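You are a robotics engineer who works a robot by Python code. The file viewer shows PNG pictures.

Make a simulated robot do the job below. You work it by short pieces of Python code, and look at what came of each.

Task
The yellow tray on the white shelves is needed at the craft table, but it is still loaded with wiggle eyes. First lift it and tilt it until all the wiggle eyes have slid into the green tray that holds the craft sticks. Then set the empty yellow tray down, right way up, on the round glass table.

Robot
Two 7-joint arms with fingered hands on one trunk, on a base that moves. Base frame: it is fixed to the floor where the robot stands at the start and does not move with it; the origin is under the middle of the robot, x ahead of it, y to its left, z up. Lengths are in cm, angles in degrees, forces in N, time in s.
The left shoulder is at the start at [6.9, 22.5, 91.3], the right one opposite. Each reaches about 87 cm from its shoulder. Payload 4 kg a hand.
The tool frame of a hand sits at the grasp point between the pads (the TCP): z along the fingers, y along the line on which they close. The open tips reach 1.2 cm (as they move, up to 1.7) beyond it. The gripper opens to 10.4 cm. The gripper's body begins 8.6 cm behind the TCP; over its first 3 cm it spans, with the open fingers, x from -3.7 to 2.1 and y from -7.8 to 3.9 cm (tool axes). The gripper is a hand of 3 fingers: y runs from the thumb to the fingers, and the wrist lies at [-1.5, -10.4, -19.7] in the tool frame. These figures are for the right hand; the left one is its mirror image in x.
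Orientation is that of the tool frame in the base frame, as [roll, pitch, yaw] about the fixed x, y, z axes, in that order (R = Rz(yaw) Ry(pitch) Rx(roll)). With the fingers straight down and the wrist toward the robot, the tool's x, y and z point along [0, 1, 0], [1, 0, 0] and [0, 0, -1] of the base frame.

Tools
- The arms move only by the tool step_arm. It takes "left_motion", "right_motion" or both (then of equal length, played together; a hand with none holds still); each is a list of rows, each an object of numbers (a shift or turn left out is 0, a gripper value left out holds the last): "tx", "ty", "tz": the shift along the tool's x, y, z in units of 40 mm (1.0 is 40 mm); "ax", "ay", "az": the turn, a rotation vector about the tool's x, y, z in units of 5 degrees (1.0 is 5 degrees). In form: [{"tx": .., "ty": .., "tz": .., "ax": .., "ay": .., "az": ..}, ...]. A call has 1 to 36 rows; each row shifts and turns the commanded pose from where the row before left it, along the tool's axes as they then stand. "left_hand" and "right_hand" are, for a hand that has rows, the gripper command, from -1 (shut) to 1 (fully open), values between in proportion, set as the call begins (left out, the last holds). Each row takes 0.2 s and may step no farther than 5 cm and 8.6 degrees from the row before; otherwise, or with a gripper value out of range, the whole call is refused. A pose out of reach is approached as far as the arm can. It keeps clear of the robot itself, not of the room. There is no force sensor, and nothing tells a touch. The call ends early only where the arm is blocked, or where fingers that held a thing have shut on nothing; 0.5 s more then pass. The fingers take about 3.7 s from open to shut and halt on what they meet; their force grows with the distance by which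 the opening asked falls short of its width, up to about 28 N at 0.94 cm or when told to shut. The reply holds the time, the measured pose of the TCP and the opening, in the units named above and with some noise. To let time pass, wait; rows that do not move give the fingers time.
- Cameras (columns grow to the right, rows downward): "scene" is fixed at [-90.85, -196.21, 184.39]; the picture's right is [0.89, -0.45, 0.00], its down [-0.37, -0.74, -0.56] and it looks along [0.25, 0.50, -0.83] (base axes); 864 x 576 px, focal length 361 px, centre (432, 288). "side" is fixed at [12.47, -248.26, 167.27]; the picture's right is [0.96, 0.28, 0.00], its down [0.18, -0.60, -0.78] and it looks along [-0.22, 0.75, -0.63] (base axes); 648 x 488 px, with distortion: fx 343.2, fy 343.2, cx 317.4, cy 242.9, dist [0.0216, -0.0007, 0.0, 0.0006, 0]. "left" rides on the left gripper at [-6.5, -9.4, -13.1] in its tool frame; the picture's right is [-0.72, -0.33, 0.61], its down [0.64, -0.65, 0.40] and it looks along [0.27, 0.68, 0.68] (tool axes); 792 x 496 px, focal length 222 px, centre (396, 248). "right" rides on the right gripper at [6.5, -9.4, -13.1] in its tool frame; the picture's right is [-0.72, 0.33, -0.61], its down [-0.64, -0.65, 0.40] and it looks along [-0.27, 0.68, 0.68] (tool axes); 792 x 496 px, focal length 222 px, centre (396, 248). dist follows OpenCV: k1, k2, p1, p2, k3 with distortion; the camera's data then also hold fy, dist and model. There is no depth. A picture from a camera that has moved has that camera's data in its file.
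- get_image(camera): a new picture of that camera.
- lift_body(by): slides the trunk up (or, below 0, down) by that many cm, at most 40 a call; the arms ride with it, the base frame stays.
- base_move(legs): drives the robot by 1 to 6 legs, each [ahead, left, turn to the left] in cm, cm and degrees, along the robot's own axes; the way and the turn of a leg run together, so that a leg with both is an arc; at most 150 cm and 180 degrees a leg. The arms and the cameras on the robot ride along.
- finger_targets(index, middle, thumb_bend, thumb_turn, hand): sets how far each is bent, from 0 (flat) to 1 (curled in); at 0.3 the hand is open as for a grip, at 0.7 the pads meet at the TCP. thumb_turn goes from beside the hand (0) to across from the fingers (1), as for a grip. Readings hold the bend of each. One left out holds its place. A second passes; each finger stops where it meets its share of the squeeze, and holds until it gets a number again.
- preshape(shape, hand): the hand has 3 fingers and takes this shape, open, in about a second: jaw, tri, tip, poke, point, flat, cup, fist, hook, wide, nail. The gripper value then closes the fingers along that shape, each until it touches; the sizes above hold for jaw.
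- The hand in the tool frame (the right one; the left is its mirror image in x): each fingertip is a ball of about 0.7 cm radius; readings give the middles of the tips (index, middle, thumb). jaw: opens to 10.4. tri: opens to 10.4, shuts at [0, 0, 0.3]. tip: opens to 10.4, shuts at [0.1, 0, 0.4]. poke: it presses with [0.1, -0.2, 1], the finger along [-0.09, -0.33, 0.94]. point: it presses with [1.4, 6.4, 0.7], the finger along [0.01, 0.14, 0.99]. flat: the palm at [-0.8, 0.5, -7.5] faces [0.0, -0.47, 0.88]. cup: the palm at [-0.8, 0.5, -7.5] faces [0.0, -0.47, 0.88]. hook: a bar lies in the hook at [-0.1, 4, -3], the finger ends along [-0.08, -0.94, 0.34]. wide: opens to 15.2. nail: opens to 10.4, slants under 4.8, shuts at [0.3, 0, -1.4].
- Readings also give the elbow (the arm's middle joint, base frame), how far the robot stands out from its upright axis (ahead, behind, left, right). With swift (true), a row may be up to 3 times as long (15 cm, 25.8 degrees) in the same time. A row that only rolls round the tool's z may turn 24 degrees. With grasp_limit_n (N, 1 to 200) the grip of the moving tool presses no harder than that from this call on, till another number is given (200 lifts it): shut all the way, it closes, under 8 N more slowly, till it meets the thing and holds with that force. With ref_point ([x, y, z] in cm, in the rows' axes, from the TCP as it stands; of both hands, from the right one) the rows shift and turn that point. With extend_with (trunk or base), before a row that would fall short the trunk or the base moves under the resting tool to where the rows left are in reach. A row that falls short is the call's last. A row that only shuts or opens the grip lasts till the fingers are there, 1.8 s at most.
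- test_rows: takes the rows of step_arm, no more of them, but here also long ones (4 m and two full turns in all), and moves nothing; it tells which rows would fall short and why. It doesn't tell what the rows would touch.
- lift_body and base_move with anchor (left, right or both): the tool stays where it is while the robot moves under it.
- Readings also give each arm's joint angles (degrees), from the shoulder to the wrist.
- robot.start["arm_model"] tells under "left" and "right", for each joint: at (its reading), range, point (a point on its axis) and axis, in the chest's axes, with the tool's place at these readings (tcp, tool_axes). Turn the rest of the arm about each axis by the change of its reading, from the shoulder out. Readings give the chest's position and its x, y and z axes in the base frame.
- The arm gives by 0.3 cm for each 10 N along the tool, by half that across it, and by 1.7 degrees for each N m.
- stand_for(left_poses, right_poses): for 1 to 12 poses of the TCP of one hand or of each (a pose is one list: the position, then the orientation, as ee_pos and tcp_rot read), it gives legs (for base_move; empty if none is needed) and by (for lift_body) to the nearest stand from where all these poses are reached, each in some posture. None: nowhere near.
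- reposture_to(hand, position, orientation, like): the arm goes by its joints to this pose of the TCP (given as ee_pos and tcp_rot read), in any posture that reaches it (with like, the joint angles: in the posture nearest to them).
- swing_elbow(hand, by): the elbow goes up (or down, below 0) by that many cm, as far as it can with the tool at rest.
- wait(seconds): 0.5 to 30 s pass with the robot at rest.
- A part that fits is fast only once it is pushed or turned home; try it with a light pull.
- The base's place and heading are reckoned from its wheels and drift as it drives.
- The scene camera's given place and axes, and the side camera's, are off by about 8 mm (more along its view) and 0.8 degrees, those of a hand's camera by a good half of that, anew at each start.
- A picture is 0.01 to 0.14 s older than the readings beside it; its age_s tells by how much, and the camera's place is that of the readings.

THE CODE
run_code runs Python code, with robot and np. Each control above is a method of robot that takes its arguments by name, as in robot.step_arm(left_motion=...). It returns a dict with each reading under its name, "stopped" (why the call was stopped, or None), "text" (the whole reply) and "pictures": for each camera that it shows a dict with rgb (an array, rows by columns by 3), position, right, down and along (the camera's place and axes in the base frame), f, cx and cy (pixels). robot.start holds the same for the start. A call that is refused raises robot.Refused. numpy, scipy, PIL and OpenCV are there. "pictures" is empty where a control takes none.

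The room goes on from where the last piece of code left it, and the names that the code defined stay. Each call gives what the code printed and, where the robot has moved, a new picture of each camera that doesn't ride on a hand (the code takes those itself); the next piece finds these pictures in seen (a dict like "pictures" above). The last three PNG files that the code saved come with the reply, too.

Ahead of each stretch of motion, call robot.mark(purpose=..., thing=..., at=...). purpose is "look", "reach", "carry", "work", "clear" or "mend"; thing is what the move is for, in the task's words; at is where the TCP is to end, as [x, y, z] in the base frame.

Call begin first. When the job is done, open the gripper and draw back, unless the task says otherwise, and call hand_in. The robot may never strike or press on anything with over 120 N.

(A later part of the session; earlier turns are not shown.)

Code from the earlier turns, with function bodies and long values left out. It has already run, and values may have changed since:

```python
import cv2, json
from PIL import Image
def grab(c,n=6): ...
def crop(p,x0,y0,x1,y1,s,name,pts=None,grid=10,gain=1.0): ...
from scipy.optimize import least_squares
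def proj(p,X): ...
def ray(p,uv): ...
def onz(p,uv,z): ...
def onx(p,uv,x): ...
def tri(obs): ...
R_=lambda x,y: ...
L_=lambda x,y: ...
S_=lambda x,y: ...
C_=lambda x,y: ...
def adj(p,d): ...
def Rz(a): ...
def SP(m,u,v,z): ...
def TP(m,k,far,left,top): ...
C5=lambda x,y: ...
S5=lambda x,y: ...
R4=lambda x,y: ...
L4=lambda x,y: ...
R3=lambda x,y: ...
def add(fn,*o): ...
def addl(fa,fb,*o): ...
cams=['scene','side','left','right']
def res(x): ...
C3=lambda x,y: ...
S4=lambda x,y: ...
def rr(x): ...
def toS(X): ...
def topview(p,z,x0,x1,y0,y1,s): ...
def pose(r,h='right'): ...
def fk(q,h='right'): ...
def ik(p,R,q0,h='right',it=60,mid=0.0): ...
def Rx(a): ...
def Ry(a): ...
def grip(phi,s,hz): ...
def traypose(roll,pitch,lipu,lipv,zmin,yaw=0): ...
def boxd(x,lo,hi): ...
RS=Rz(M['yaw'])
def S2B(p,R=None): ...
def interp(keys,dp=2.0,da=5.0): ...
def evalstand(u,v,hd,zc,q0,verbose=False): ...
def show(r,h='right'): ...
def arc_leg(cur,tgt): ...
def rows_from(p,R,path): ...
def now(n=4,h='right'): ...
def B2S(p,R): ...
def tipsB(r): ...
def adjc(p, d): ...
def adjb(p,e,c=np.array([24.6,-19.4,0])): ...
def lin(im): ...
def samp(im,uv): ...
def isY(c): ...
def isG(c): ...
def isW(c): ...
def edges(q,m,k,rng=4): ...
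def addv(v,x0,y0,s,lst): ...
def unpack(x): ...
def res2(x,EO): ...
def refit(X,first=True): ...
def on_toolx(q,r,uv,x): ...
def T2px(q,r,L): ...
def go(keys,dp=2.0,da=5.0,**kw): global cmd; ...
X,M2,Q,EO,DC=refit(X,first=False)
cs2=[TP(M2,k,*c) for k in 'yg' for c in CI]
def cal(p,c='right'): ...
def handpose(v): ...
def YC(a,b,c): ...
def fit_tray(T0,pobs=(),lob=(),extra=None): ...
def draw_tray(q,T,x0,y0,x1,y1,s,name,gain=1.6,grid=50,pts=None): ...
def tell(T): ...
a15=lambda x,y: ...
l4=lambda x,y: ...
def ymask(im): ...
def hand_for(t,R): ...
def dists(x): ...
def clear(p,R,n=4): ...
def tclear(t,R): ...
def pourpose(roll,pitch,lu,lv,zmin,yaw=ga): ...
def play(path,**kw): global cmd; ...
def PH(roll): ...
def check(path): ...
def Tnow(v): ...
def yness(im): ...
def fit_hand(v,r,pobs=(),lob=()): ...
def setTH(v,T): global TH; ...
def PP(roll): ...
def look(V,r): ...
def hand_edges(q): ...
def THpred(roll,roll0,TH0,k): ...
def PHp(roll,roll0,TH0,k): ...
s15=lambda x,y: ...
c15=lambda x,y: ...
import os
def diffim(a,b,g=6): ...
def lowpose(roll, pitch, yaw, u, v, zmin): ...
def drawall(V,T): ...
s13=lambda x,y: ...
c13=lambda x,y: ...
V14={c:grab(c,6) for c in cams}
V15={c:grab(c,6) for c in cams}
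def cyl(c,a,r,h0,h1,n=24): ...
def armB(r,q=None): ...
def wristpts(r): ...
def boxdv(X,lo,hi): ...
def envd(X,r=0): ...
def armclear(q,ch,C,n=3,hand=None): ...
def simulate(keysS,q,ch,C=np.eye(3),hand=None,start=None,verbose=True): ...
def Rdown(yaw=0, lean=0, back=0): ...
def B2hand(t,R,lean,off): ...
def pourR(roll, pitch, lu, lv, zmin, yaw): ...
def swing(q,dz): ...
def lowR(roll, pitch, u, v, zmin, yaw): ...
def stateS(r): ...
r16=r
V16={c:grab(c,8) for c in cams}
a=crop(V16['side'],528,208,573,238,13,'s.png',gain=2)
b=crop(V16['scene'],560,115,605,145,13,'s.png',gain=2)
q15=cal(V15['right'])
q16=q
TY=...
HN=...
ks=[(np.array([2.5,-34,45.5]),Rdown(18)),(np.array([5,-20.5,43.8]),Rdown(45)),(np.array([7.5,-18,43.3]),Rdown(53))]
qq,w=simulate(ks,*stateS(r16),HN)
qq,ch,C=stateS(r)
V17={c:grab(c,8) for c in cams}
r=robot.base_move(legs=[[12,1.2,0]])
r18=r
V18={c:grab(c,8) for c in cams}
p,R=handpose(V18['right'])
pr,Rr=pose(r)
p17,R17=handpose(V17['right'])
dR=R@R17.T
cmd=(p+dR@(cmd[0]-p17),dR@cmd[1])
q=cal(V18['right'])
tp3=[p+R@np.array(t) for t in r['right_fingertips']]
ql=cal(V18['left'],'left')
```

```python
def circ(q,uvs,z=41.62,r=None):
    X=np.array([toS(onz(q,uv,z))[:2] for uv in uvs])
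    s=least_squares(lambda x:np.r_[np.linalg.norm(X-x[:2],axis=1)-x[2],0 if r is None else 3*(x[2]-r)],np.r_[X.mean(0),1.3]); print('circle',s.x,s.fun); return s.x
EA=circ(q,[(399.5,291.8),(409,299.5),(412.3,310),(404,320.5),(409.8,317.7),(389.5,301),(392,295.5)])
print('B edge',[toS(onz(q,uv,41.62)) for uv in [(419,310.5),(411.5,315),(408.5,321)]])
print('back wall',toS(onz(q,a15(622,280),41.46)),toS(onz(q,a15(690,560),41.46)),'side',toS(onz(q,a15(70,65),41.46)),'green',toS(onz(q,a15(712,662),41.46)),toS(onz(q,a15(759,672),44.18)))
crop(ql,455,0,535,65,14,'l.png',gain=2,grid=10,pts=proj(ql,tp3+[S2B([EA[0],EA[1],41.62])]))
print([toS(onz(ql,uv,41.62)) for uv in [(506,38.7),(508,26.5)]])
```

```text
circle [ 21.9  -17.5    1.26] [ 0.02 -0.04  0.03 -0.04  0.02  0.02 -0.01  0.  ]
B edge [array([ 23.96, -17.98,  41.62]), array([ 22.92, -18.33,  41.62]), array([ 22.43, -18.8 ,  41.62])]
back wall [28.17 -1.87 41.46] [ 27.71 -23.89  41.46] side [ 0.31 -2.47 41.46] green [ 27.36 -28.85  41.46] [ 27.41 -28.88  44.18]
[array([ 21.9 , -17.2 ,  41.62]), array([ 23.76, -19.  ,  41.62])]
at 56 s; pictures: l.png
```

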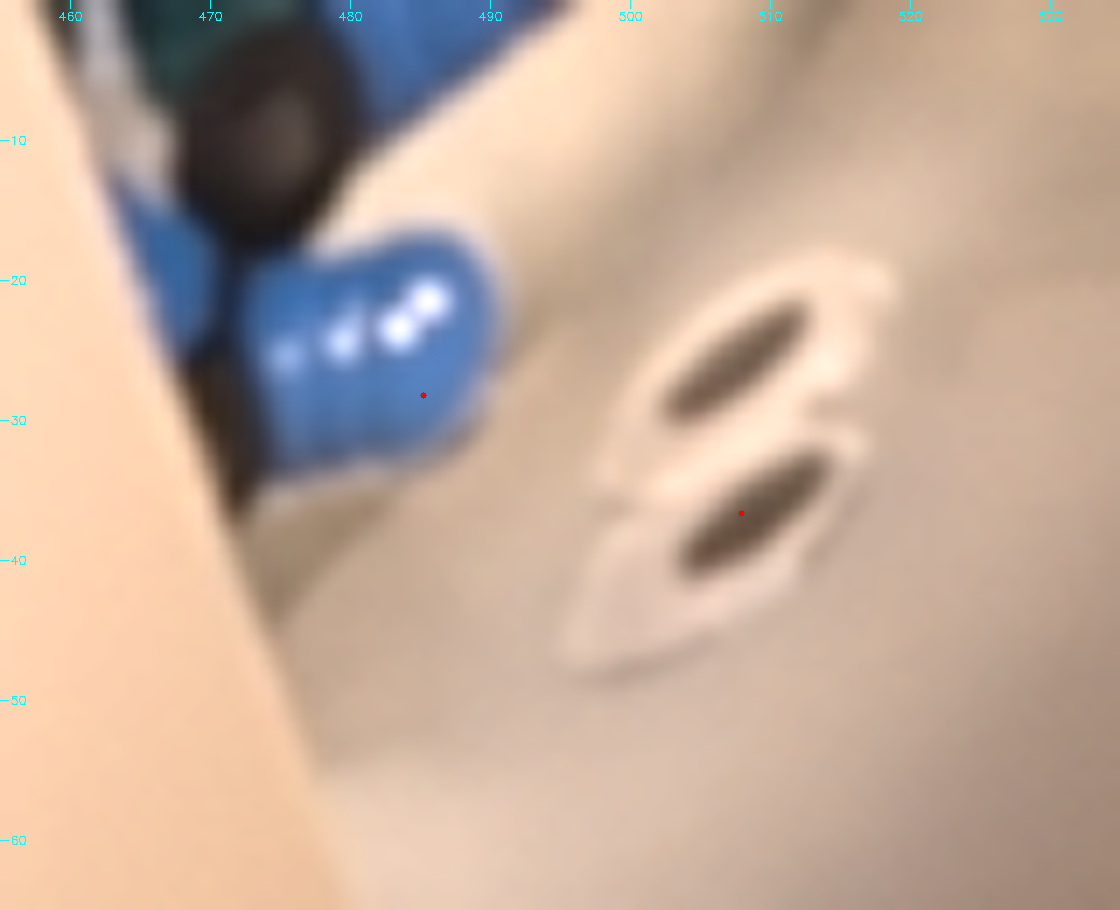

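```python
off=toS(cmd[0])-toS(p)
RA=Rdown(49); tA=np.array([21.85,-17.5,0])-RA@[0.1,0,0]
ks=[(tA+[-0.3,0.1,42.4]+off,RA),(tA+[0,0,41.45]+off,RA)]
_,w=simulate(ks,*stateS(r18),HN)
r=go([S2B(*k) for k in ks],dp=0.9); r19=r
def pick_look(r,E):
    global p,R,q,ql
    V={c:grab(c,8) for c in ['left','right']}
    p,R=handpose(V['right']); q=cal(V['right']); ql=cal(V['left'],'left'); tp3=[p+R@np.array(t) for t in r['right_fingertips']]
    print('hand',toS(p),'cmd',toS(cmd[0]),'tips',toS(tp3[0]),toS(tp3[2]))
    ring=[S2B([E[0]+1.26*np.cos(a),E[1]+1.26*np.sin(a),41.62]) for a in np.linspace(0,2*np.pi,9)]
    crop(q,340,230,480,380,7,'r1.png',gain=2,pts=proj(q,ring))
    crop(ql,460,0,560,70,11,'l.png',gain=2,grid=10)
    return V
V19=pick_look(r,EA)
```

```text
[ 21.76 -17.59  42.25] q [ 46.  40. -45.  82.  67. -56. -13.] e0.000 [(1.2, 'tipI', 'board'), (1.2, 'tipT', 'board'), (1.5, 'ipT', 'board')]
[ 22.06 -17.69  41.3 ] q [ 46.  39. -45.  80.  67. -55. -14.] e0.000 [(0.2, 'tipI', 'board'), (0.2, 'tipT', 'board'), (0.5, 'ipT', 'board')]
t 57.7 stopped None
   right_ee_pos [98.92, -2.03, 41.33]
   right_tcp_rot [179.9, -0.5, 160.7]
   right_finger_gap 3.84
   right_bend [0.65, 0.93, 0.44, 1.0]
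   right_fingertips [[0.17, 2.7, -1.36], [-0.77, -0.38, -4.67], [0.03, -2.73, -1.49]]
   right_joint angles [45.4, 39.5, -44.9, 80.4, 67.8, -55.2, -14.7]
   robot x, y, heading [35.22, -14.22, 20.7]
   chest position [35.26, -14.17, 77.18]
   in shelf frame [ 21.8  -17.65  41.33]
   err [-0.26 -0.06  0.03] [0.26 0.44 0.47]
hand [ 21.89 -17.61  41.38] cmd [ 22.06 -17.69  41.3 ] tips [ 23.53 -15.46  42.75] [ 20.1  -19.67  42.86]
at 58 s; pictures: scene, side, r1.png, l.png
```

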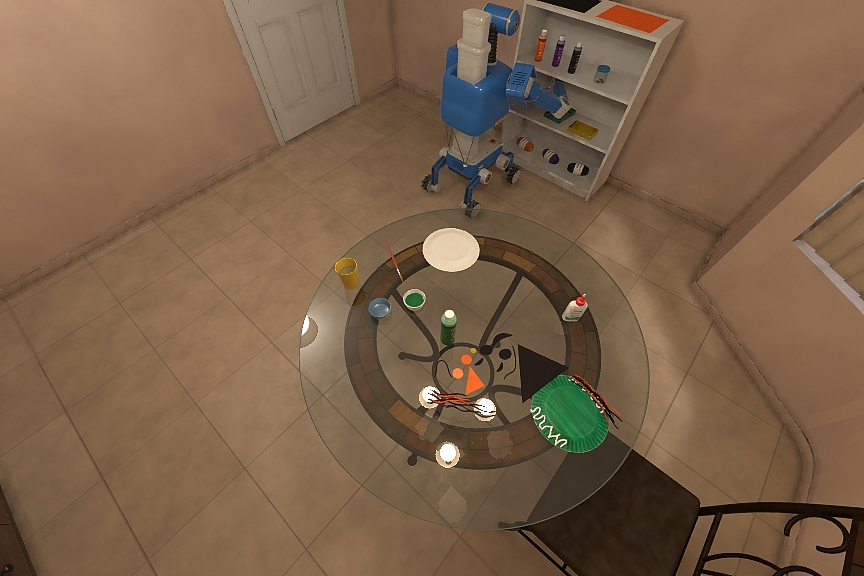

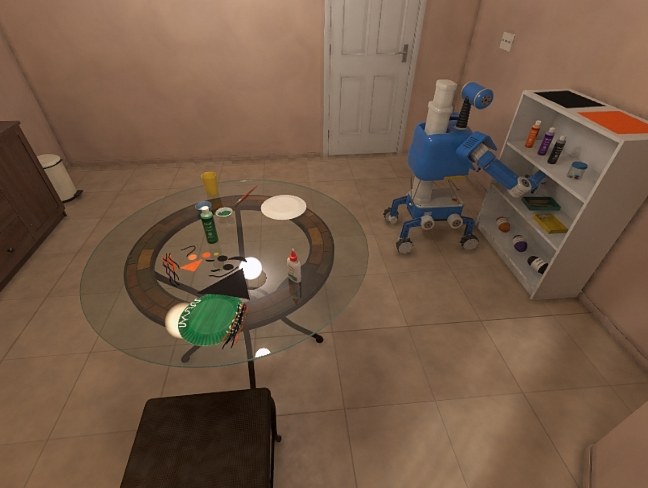

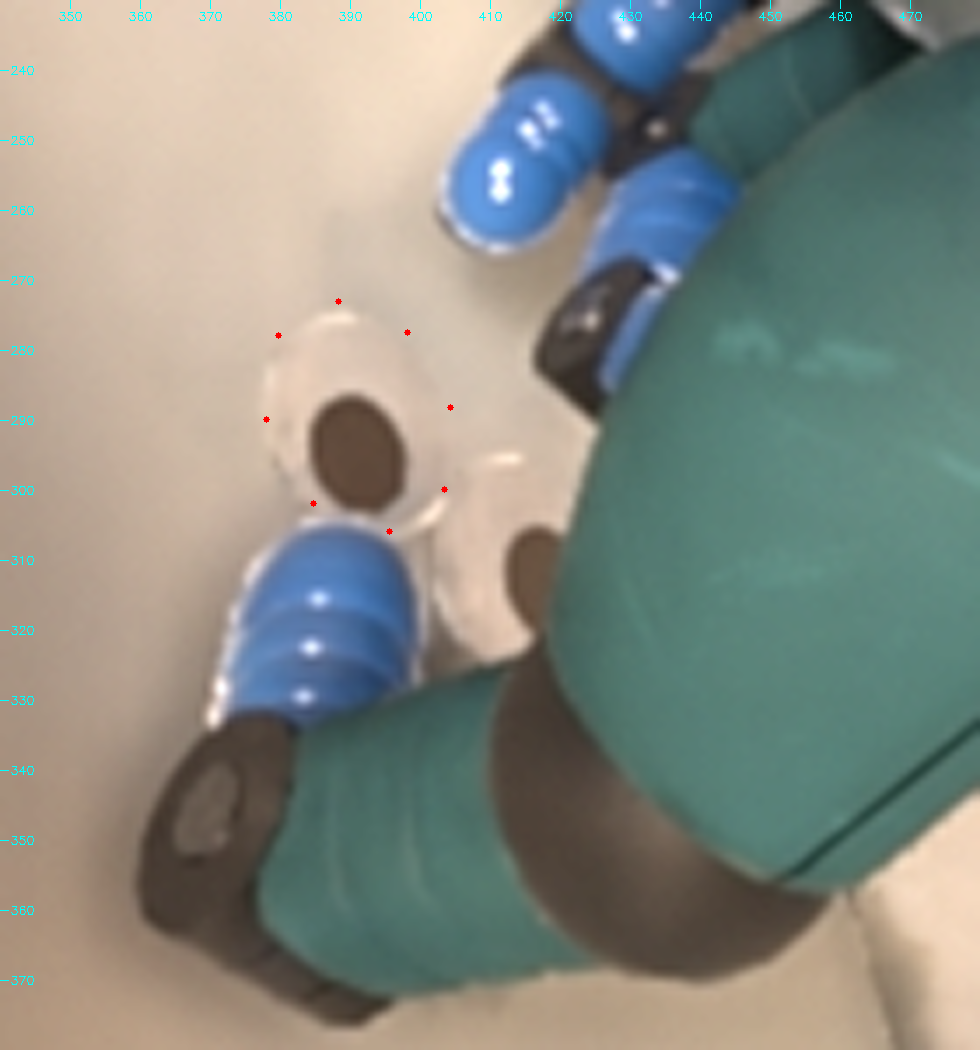

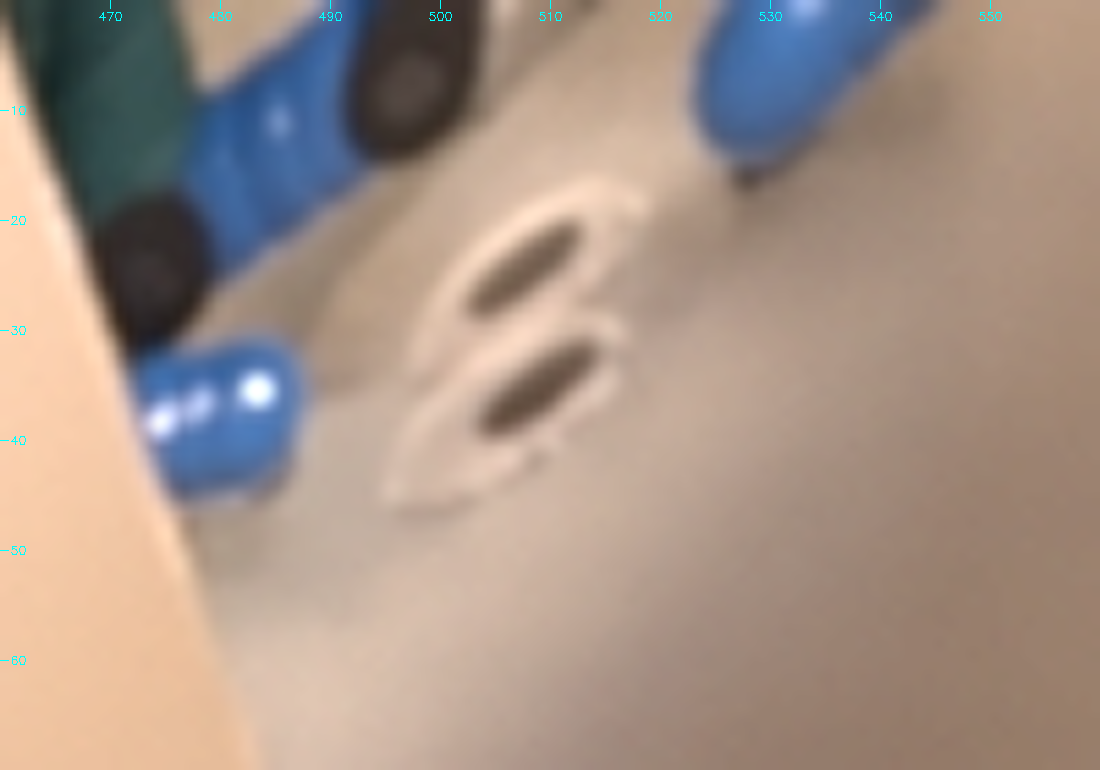

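```python
pS,RS_=B2S(*cmd)
r=go([S2B(pS+[0.03,0.05,-0.7],RS_)],dp=0.35); r20=r
V20=pick_look(r,EA)
os.replace('l.png','l0.png')
r=robot.step_arm(right_motion=[{}],right_hand=-1,grasp_limit_n=5); show(r); r21=r
V21=pick_look(r,EA)
```

```text
t 58.8 stopped None
   right_ee_pos [99.13, -1.86, 40.52]
   right_tcp_rot [179.9, -0.5, 160.7]
   right_finger_gap 3.84
   right_bend [0.65, 0.93, 0.44, 1.0]
   right_fingertips [[0.17, 2.7, -1.36], [-0.77, -0.38, -4.67], [0.03, -2.73, -1.49]]
   right_joint angles [45.2, 38.9, -45.1, 79.5, 67.6, -54.5, -15.2]
   robot x, y, heading [35.22, -14.22, 20.7]
   chest position [35.27, -14.17, 77.18]
   in shelf frame [ 22.06 -17.57  40.52]
   err [-0.06  0.06 -0.08] [0.26 0.44 0.47]
hand [ 22.04 -17.55  40.46] cmd [ 22.09 -17.64  40.6 ] tips [ 23.68 -15.4   41.83] [ 20.25 -19.61  41.95]
t 60.9 stopped stopped in row 1 (right hand): the held thing left the tool; the commanded pose is now the measured one
   right_ee_pos [99.16, -1.85, 40.67]
   right_tcp_rot [179.8, -0.5, 160.7]
   right_finger_gap 0.2
   right_bend [0.76, 0.94, 0.5, 1.0]
   right_fingertips [[0.34, 0.51, -1.4], [-0.84, -0.42, -4.85], [0.35, -1.06, -1.47]]
   right_joint angles [45.2, 38.9, -45.1, 79.6, 67.6, -54.5, -15.2]
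   robot x, y, heading [35.22, -14.22, 20.7]
   chest position [35.25, -14.17, 77.18]
   in shelf frame [ 22.09 -17.57  40.67]
hand [ 21.97 -17.58  40.62] cmd [ 22.09 -17.64  40.6 ] tips [ 22.05 -16.98  42.03] [ 21.02 -18.16  42.09]
at 61 s; pictures: scene, side, l0.png, r1.png, l.png
```

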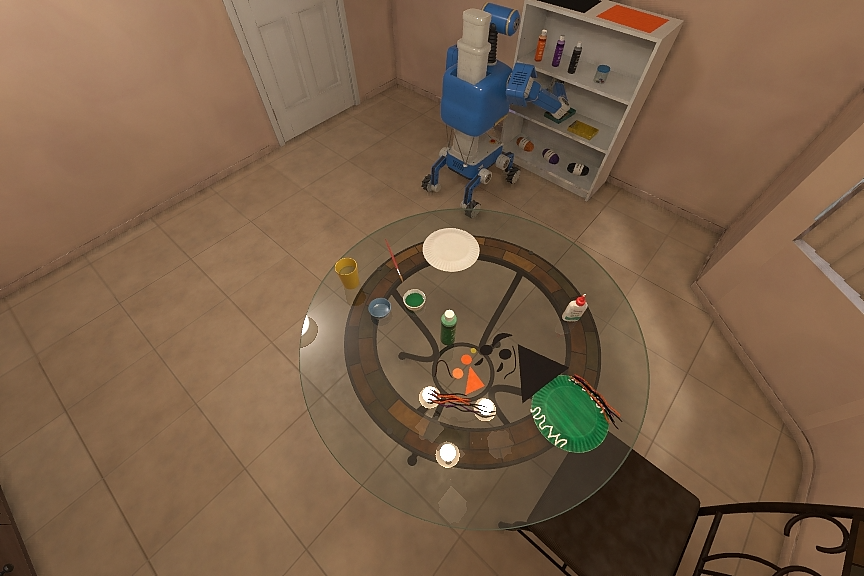

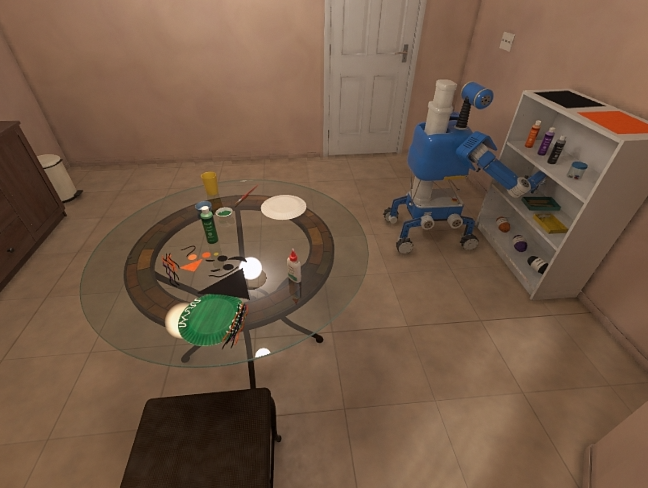

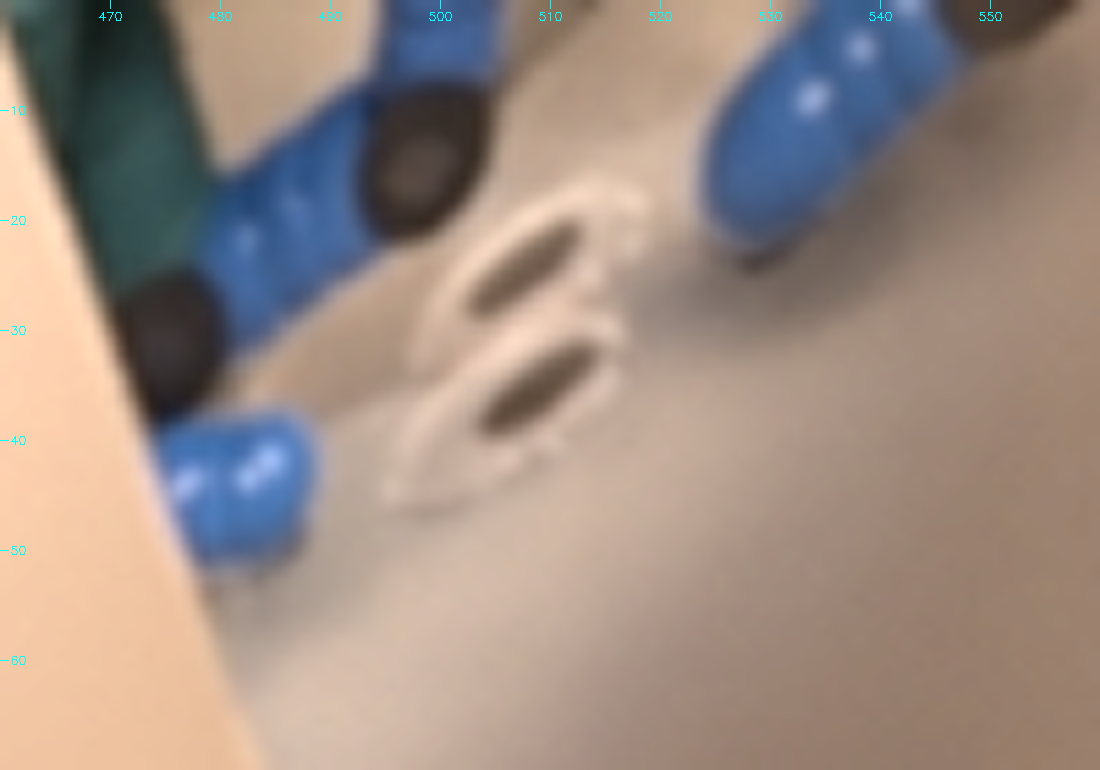

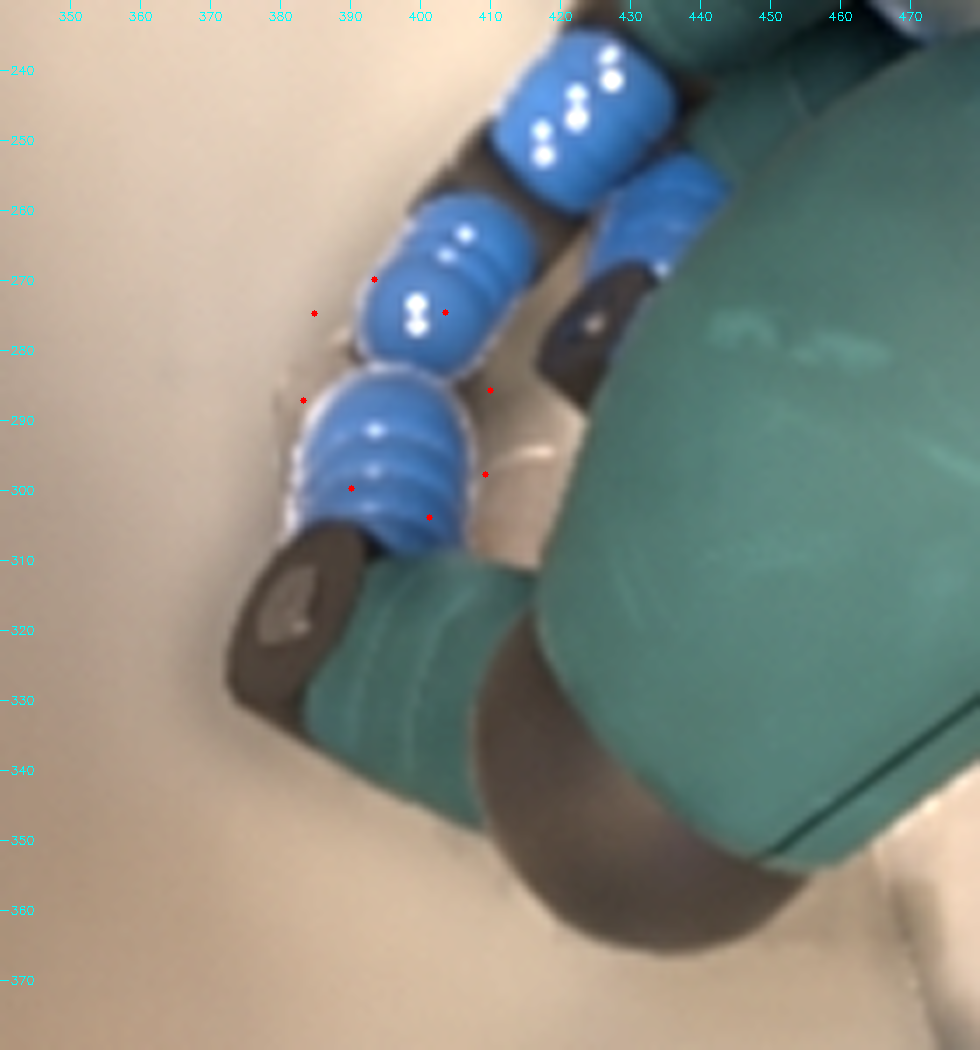

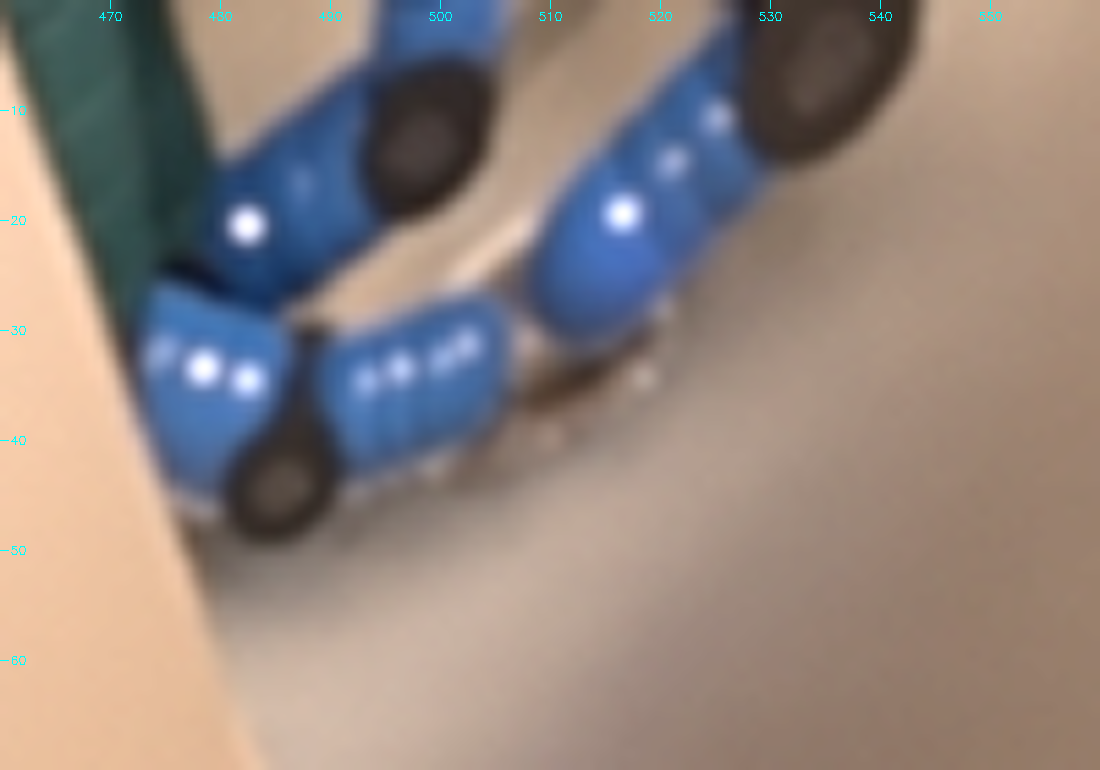

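```python
crop(V20['right'],360,250,440,330,12,'r0.png',gain=2)
e=circ(Q['r4'],[a15(*a) for a in [(553,600),(580,572),(605,600),(578,636),(560,582),(598,625)]],41.8)
def toolray(uv,z):
    q0=cal(V20['right']); p0,R0=handpose(V20['right']); o,d=ray(q0,uv); o=R0.T@(o-p0); d=R0.T@d; return o+d*(z-o[2])/d[2]
def pupil(v,box):
    x0,y0,x1,y1=box; im=v['rgb'][y0:y1,x0:x1].astype(float); m=((im[...,0]<70)&(im[...,0]>im[...,2]*1.3)).astype(np.uint8)
    n,lab,s_,c=cv2.connectedComponentsWithStats(m); return [(np.round(c[i]+[x0+.5,y0+.5],1),int(s_[i,4])) for i in range(1,n) if s_[i,4]>20]
print(pupil(V18['right'],(385,295,412,322)),pupil(V19['right'],(378,280,405,308)),pupil(V20['right'],(378,275,408,308)))
for v in (V19,V20,V21):
    ql=cal(v['left'],'left'); print(toS(ql['position']))
ql=cal(V20['left'],'left'); E=onz(ql,(506,36.9),41.62); print(toS(E))
for uv in [(528.7,24.2),(484,51.3)]:
    o,d=ray(ql,uv); n=RS@RA[:,0]; X=o+d*((E-o)@n)/(d@n); print('nail in the plane of the eye',toS(X))
```

```text
circle [ 17.48 -15.46   1.29] [-0.03 -0.02 -0.02 -0.02  0.05  0.04  0.  ]
[(array([402. , 309.4]), 80)] [(array([391.3, 295.1]), 172)] [(array([396.8, 292.9]), 183)]
[-10.14   2.93  58.61]
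[-10.13   2.93  58.61]
[-10.15   2.93  58.62]
[ 21.73 -17.22  41.62]
nail in the plane of the eye [ 20.1  -19.1   41.48]
nail in the plane of the eye [ 23.54 -15.13  41.54]
at 61 s; pictures: r0.png
```

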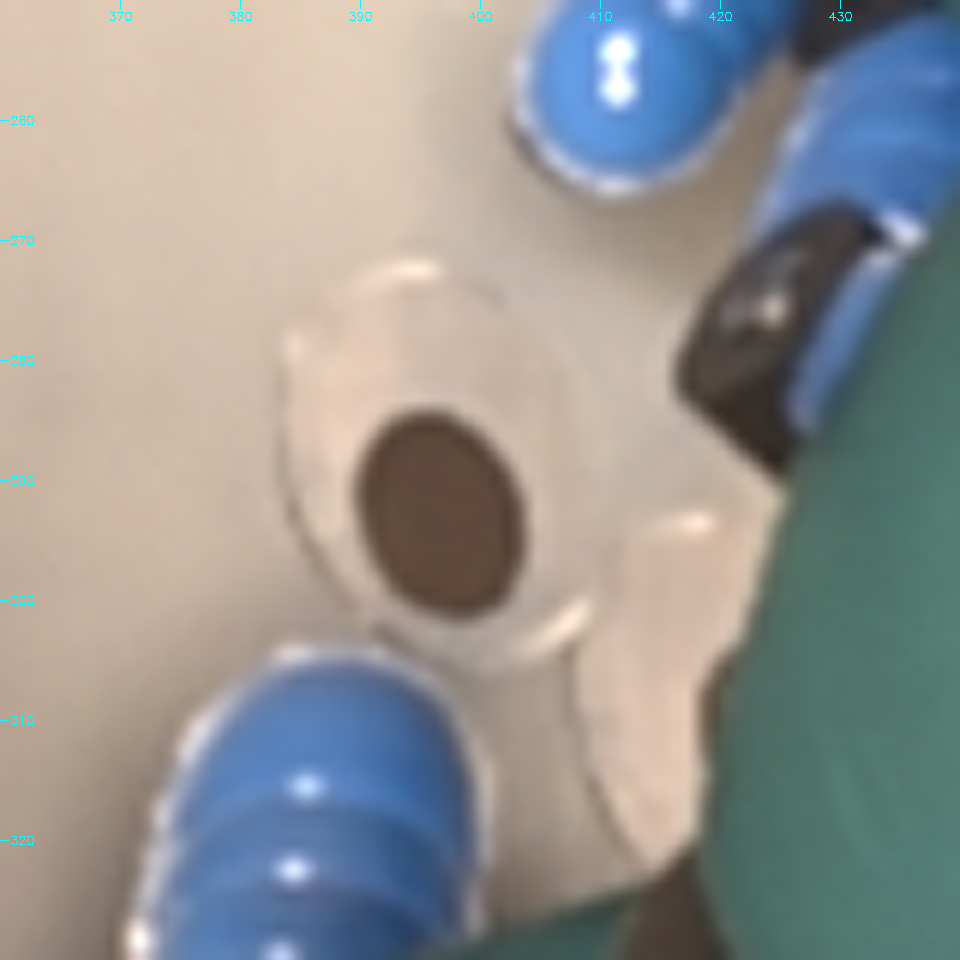

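```python
out=[(394.5,271.3),(402,275),(410.5,290),(409,301.5),(401,305.8),(390.5,301.5),(384.3,292),(383,283),(385.5,275.8)]
for z in [-0.9,-0.7,-0.5,-0.3,0]:
    X=np.array([toolray(uv,z)[:2] for uv in out]); s=least_squares(lambda x:np.linalg.norm(X-x[:2],axis=1)-x[2],[0,0,1.3]); print(z,np.round(s.x,3).tolist(),np.abs(s.fun).max())
for r_,v in [(r18,V18),(r19,V19),(r20,V20),(r21,V21)]:
    print(toS(armB(r_)[0]),toS(r_['right_ee_pos']),toS(handpose(v['right'])[0]))
# true hand shift from fixed marks on the side panel and the green tray
def track(a,b,uv,w=9):
    ga_=cv2.cvtColor(a['rgb'],cv2.COLOR_RGB2GRAY); gb=cv2.cvtColor(b['rgb'],cv2.COLOR_RGB2GRAY)
    hp=lambda x:np.clip(128+400*(x/ cv2.GaussianBlur(x,(0,0),6)-1),0,255).astype(np.uint8)
    n,s_,e=cv2.calcOpticalFlowPyrLK(hp(ga_.astype(np.float32)+1),hp(gb.astype(np.float32)+1),np.array(uv,np.float32).reshape(-1,1,2)-.5,None,winSize=(21,21),maxLevel=3); return n.reshape(-1,2)+.5
a=[crop(cal(v['right']),380,340,560,496,3,'r0.png',gain=2,grid=20,pts=proj(cal(v['right']),cs2[8:])) for v in (V18,V19,V20,V21)]
Image.fromarray(np.vstack([np.hstack(a[:2]),np.hstack(a[2:])])).save('r0.png')
```

```text
-0.9 [-0.008, -0.026, 1.271] 0.0411890151892198
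-0.7 [-0.11, 0.126, 1.292] 0.04187349494995907
-0.5 [-0.211, 0.279, 1.314] 0.0425579872724593
-0.3 [-0.312, 0.432, 1.335] 0.04324247859556141
0 [-0.464, 0.661, 1.366] 0.04426921514757587
[ 19.17 -16.84  43.74] [ 19.28 -16.99  43.52] [ 19.28 -16.78  43.69]
[ 21.74 -17.71  41.36] [ 21.8  -17.65  41.33] [ 21.89 -17.61  41.38]
[ 21.86 -17.57  40.74] [ 22.06 -17.57  40.52] [ 22.04 -17.55  40.46]
[ 21.83 -17.51  40.8 ] [ 22.09 -17.57  40.67] [ 21.97 -17.58  40.62]
at 61 s; pictures: r0.png
```

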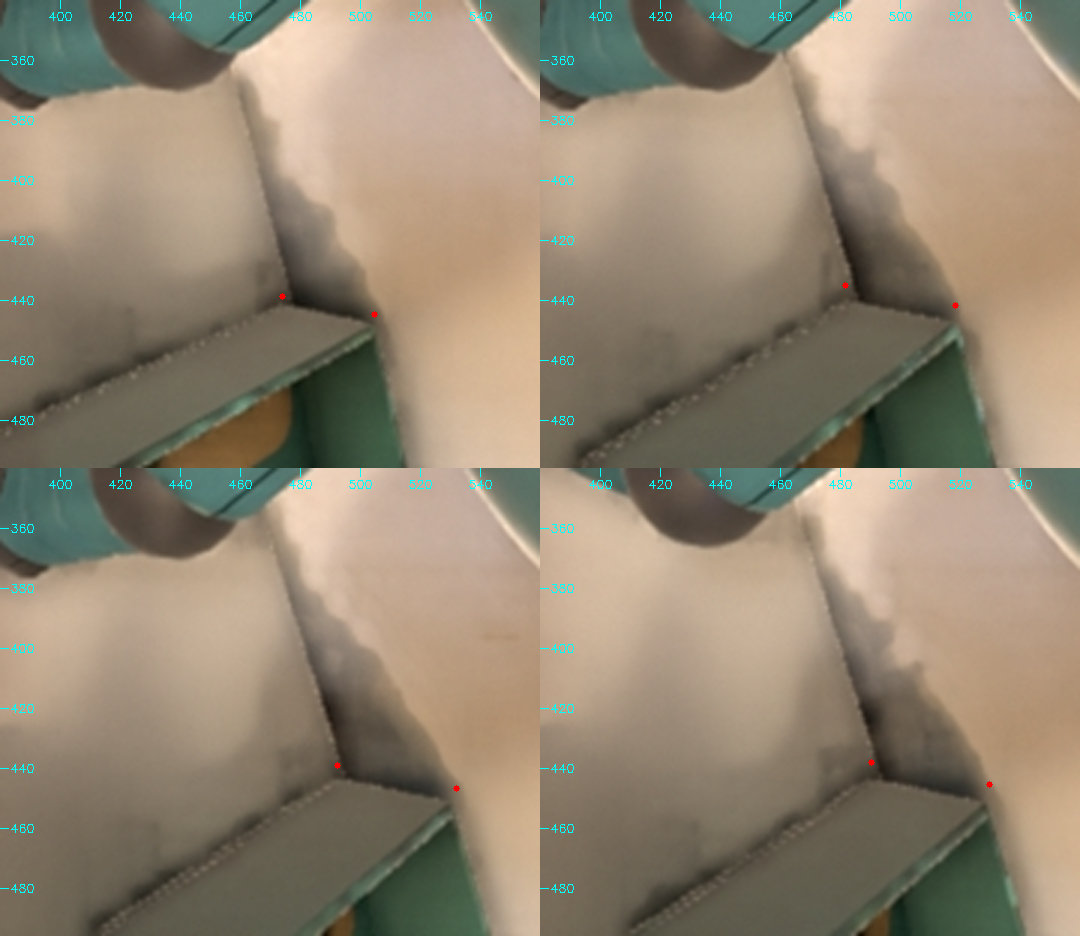

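```python
cmd=(cmd[0]+[0,0,0.2],cmd[1])
pS,RS_=B2S(*cmd)
up=S2B(pS+[0,0,0.25],RS_)
r=play([up,up,up,up,S2B(pS+[0,0,0.1],RS_),S2B(pS+[0,0,-0.2],RS_)],right_hand=-0.3); r22=r
V22=pick_look(r,EA); print(toS(armB(r)[0]))
crop(V22['right'],360,250,440,330,12,'r1.png',gain=2)
```

```text
t 62.5 stopped None
   right_ee_pos [99.14, -1.97, 40.33]
   right_tcp_rot [179.9, -0.6, 160.7]
   right_finger_gap 3.74
   right_bend [0.67, 0.93, 0.45, 1.0]
   right_fingertips [[0.2, 2.53, -1.45], [-0.92, -0.43, -4.7], [0.14, -2.68, -1.52]]
   right_joint angles [45.1, 38.8, -45.1, 79.4, 67.6, -54.5, -15.3]
   robot x, y, heading [35.22, -14.22, 20.7]
   chest position [35.27, -14.17, 77.18]
   in shelf frame [ 22.03 -17.67  40.33]
   err [-0.05 -0.05 -0.27] [0.29 0.53 0.47]
hand [ 22.11 -17.53  40.5 ] cmd [ 22.09 -17.64  40.6 ] tips [ 23.61 -15.48  41.96] [ 20.26 -19.48  42.02]
[ 21.8  -17.56  40.6 ]
at 62 s; pictures: scene, side, l.png, r1.png
```

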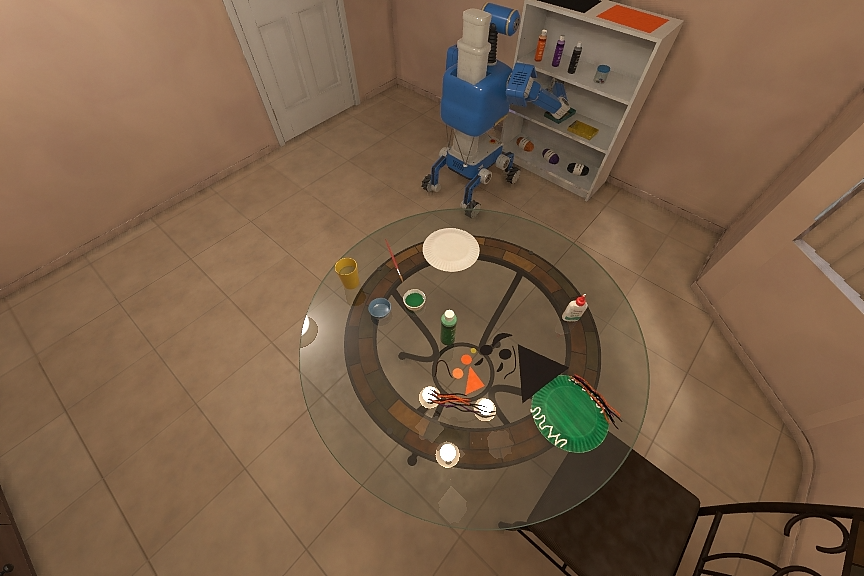

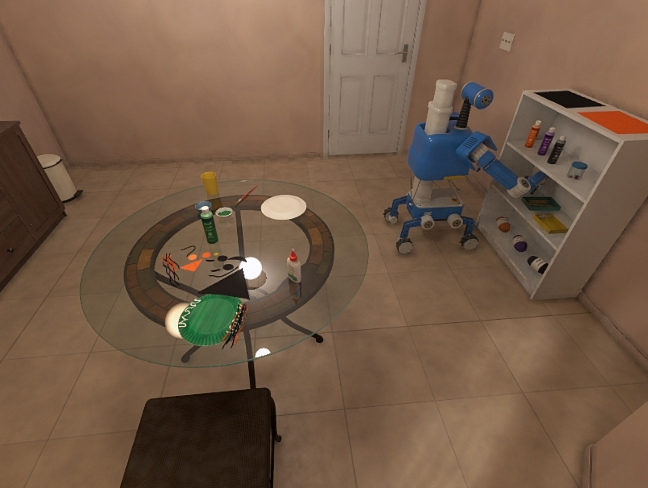

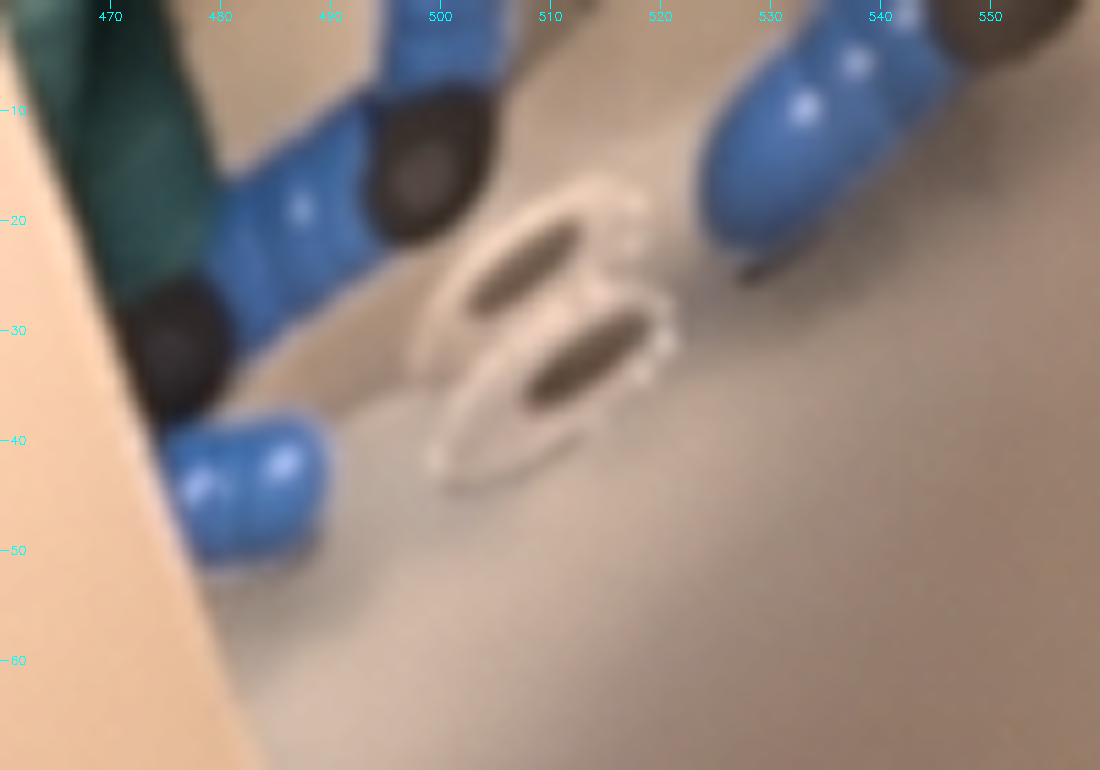

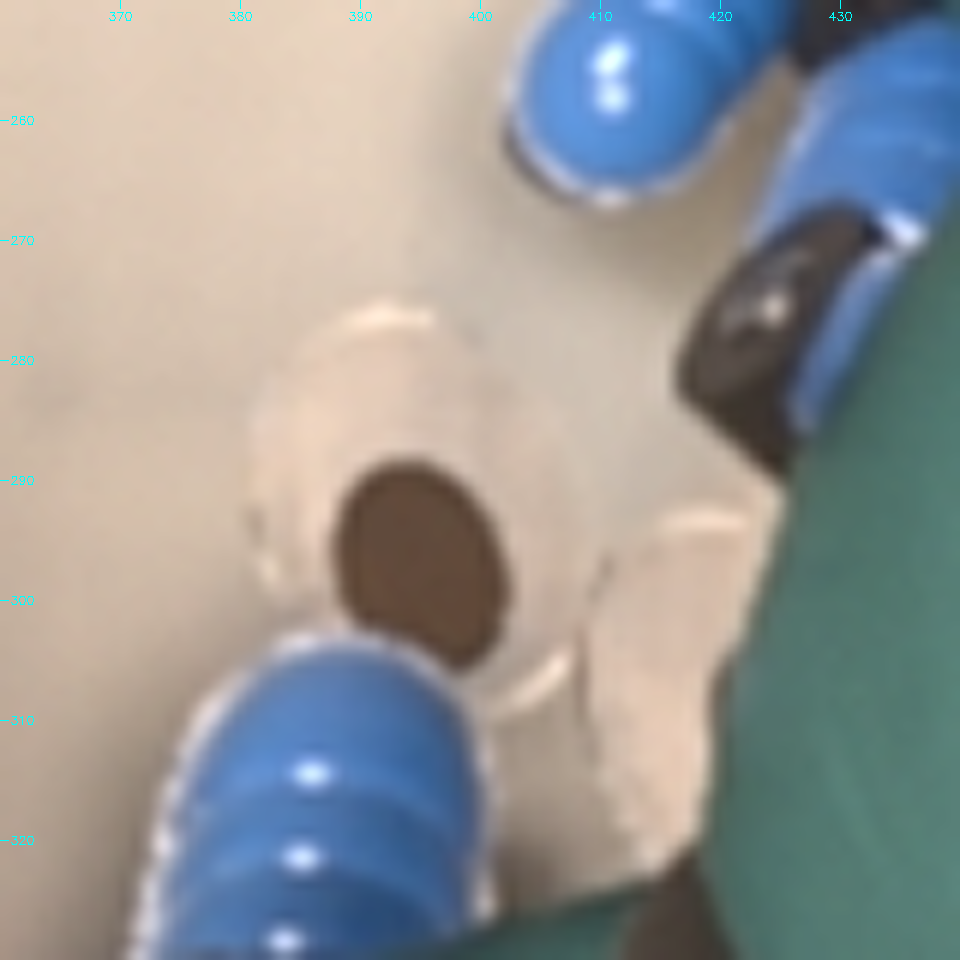

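```python
pS,RS_=B2S(*cmd)
r=play([S2B(pS+RS_@[0,-0.4,0.1],RS_),S2B(pS+RS_@[0,-0.4,0.45],RS_)]); r23=r
V23=pick_look(r,EA); print(toS(armB(r)[0]))
print(track(V22['left'],V23['left'],[(498,16),(476,32),(484,45),(529,20)])-[(498,16),(476,32),(484,45),(529,20)])
X0=S2B([22,-17,42.2]); print('px per cm down',proj(ql,X0-[0,0,1])-proj(ql,X0),'per cm -y',proj(ql,X0-cmd[1][:,1])-proj(ql,X0))
crop(V23['right'],360,250,440,330,12,'r1.png',gain=2)
```

```text
t 63.2 stopped None
   right_ee_pos [99.04, -2.12, 40.19]
   right_tcp_rot [179.8, -0.5, 160.7]
   right_finger_gap 3.75
   right_bend [0.67, 0.93, 0.45, 1.0]
   right_fingertips [[0.19, 2.49, -1.41], [-0.92, -0.43, -4.7], [0.14, -2.68, -1.52]]
   right_joint angles [44.5, 39.1, -45.0, 79.6, 67.6, -54.1, -15.6]
   robot x, y, heading [35.22, -14.22, 20.7]
   chest position [35.24, -14.17, 77.18]
   in shelf frame [ 21.88 -17.78  40.19]
   err [-0.01  0.17  0.04] [0.36 0.4  0.47]
hand [ 21.84 -17.82  40.14] cmd [ 21.83 -17.94  40.15] tips [ 23.32 -15.82  41.55] [ 19.99 -19.77  41.65]
[ 21.63 -17.88  40.28]
[[3.15 0.21]
 [1.04 2.05]
 [0.95 1.43]
 [3.43 0.29]]
px per cm down [[2.18 8.2 ]] per cm -y [[ 8.66 -5.53]]
at 63 s; pictures: scene, side, l.png, r1.png
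```

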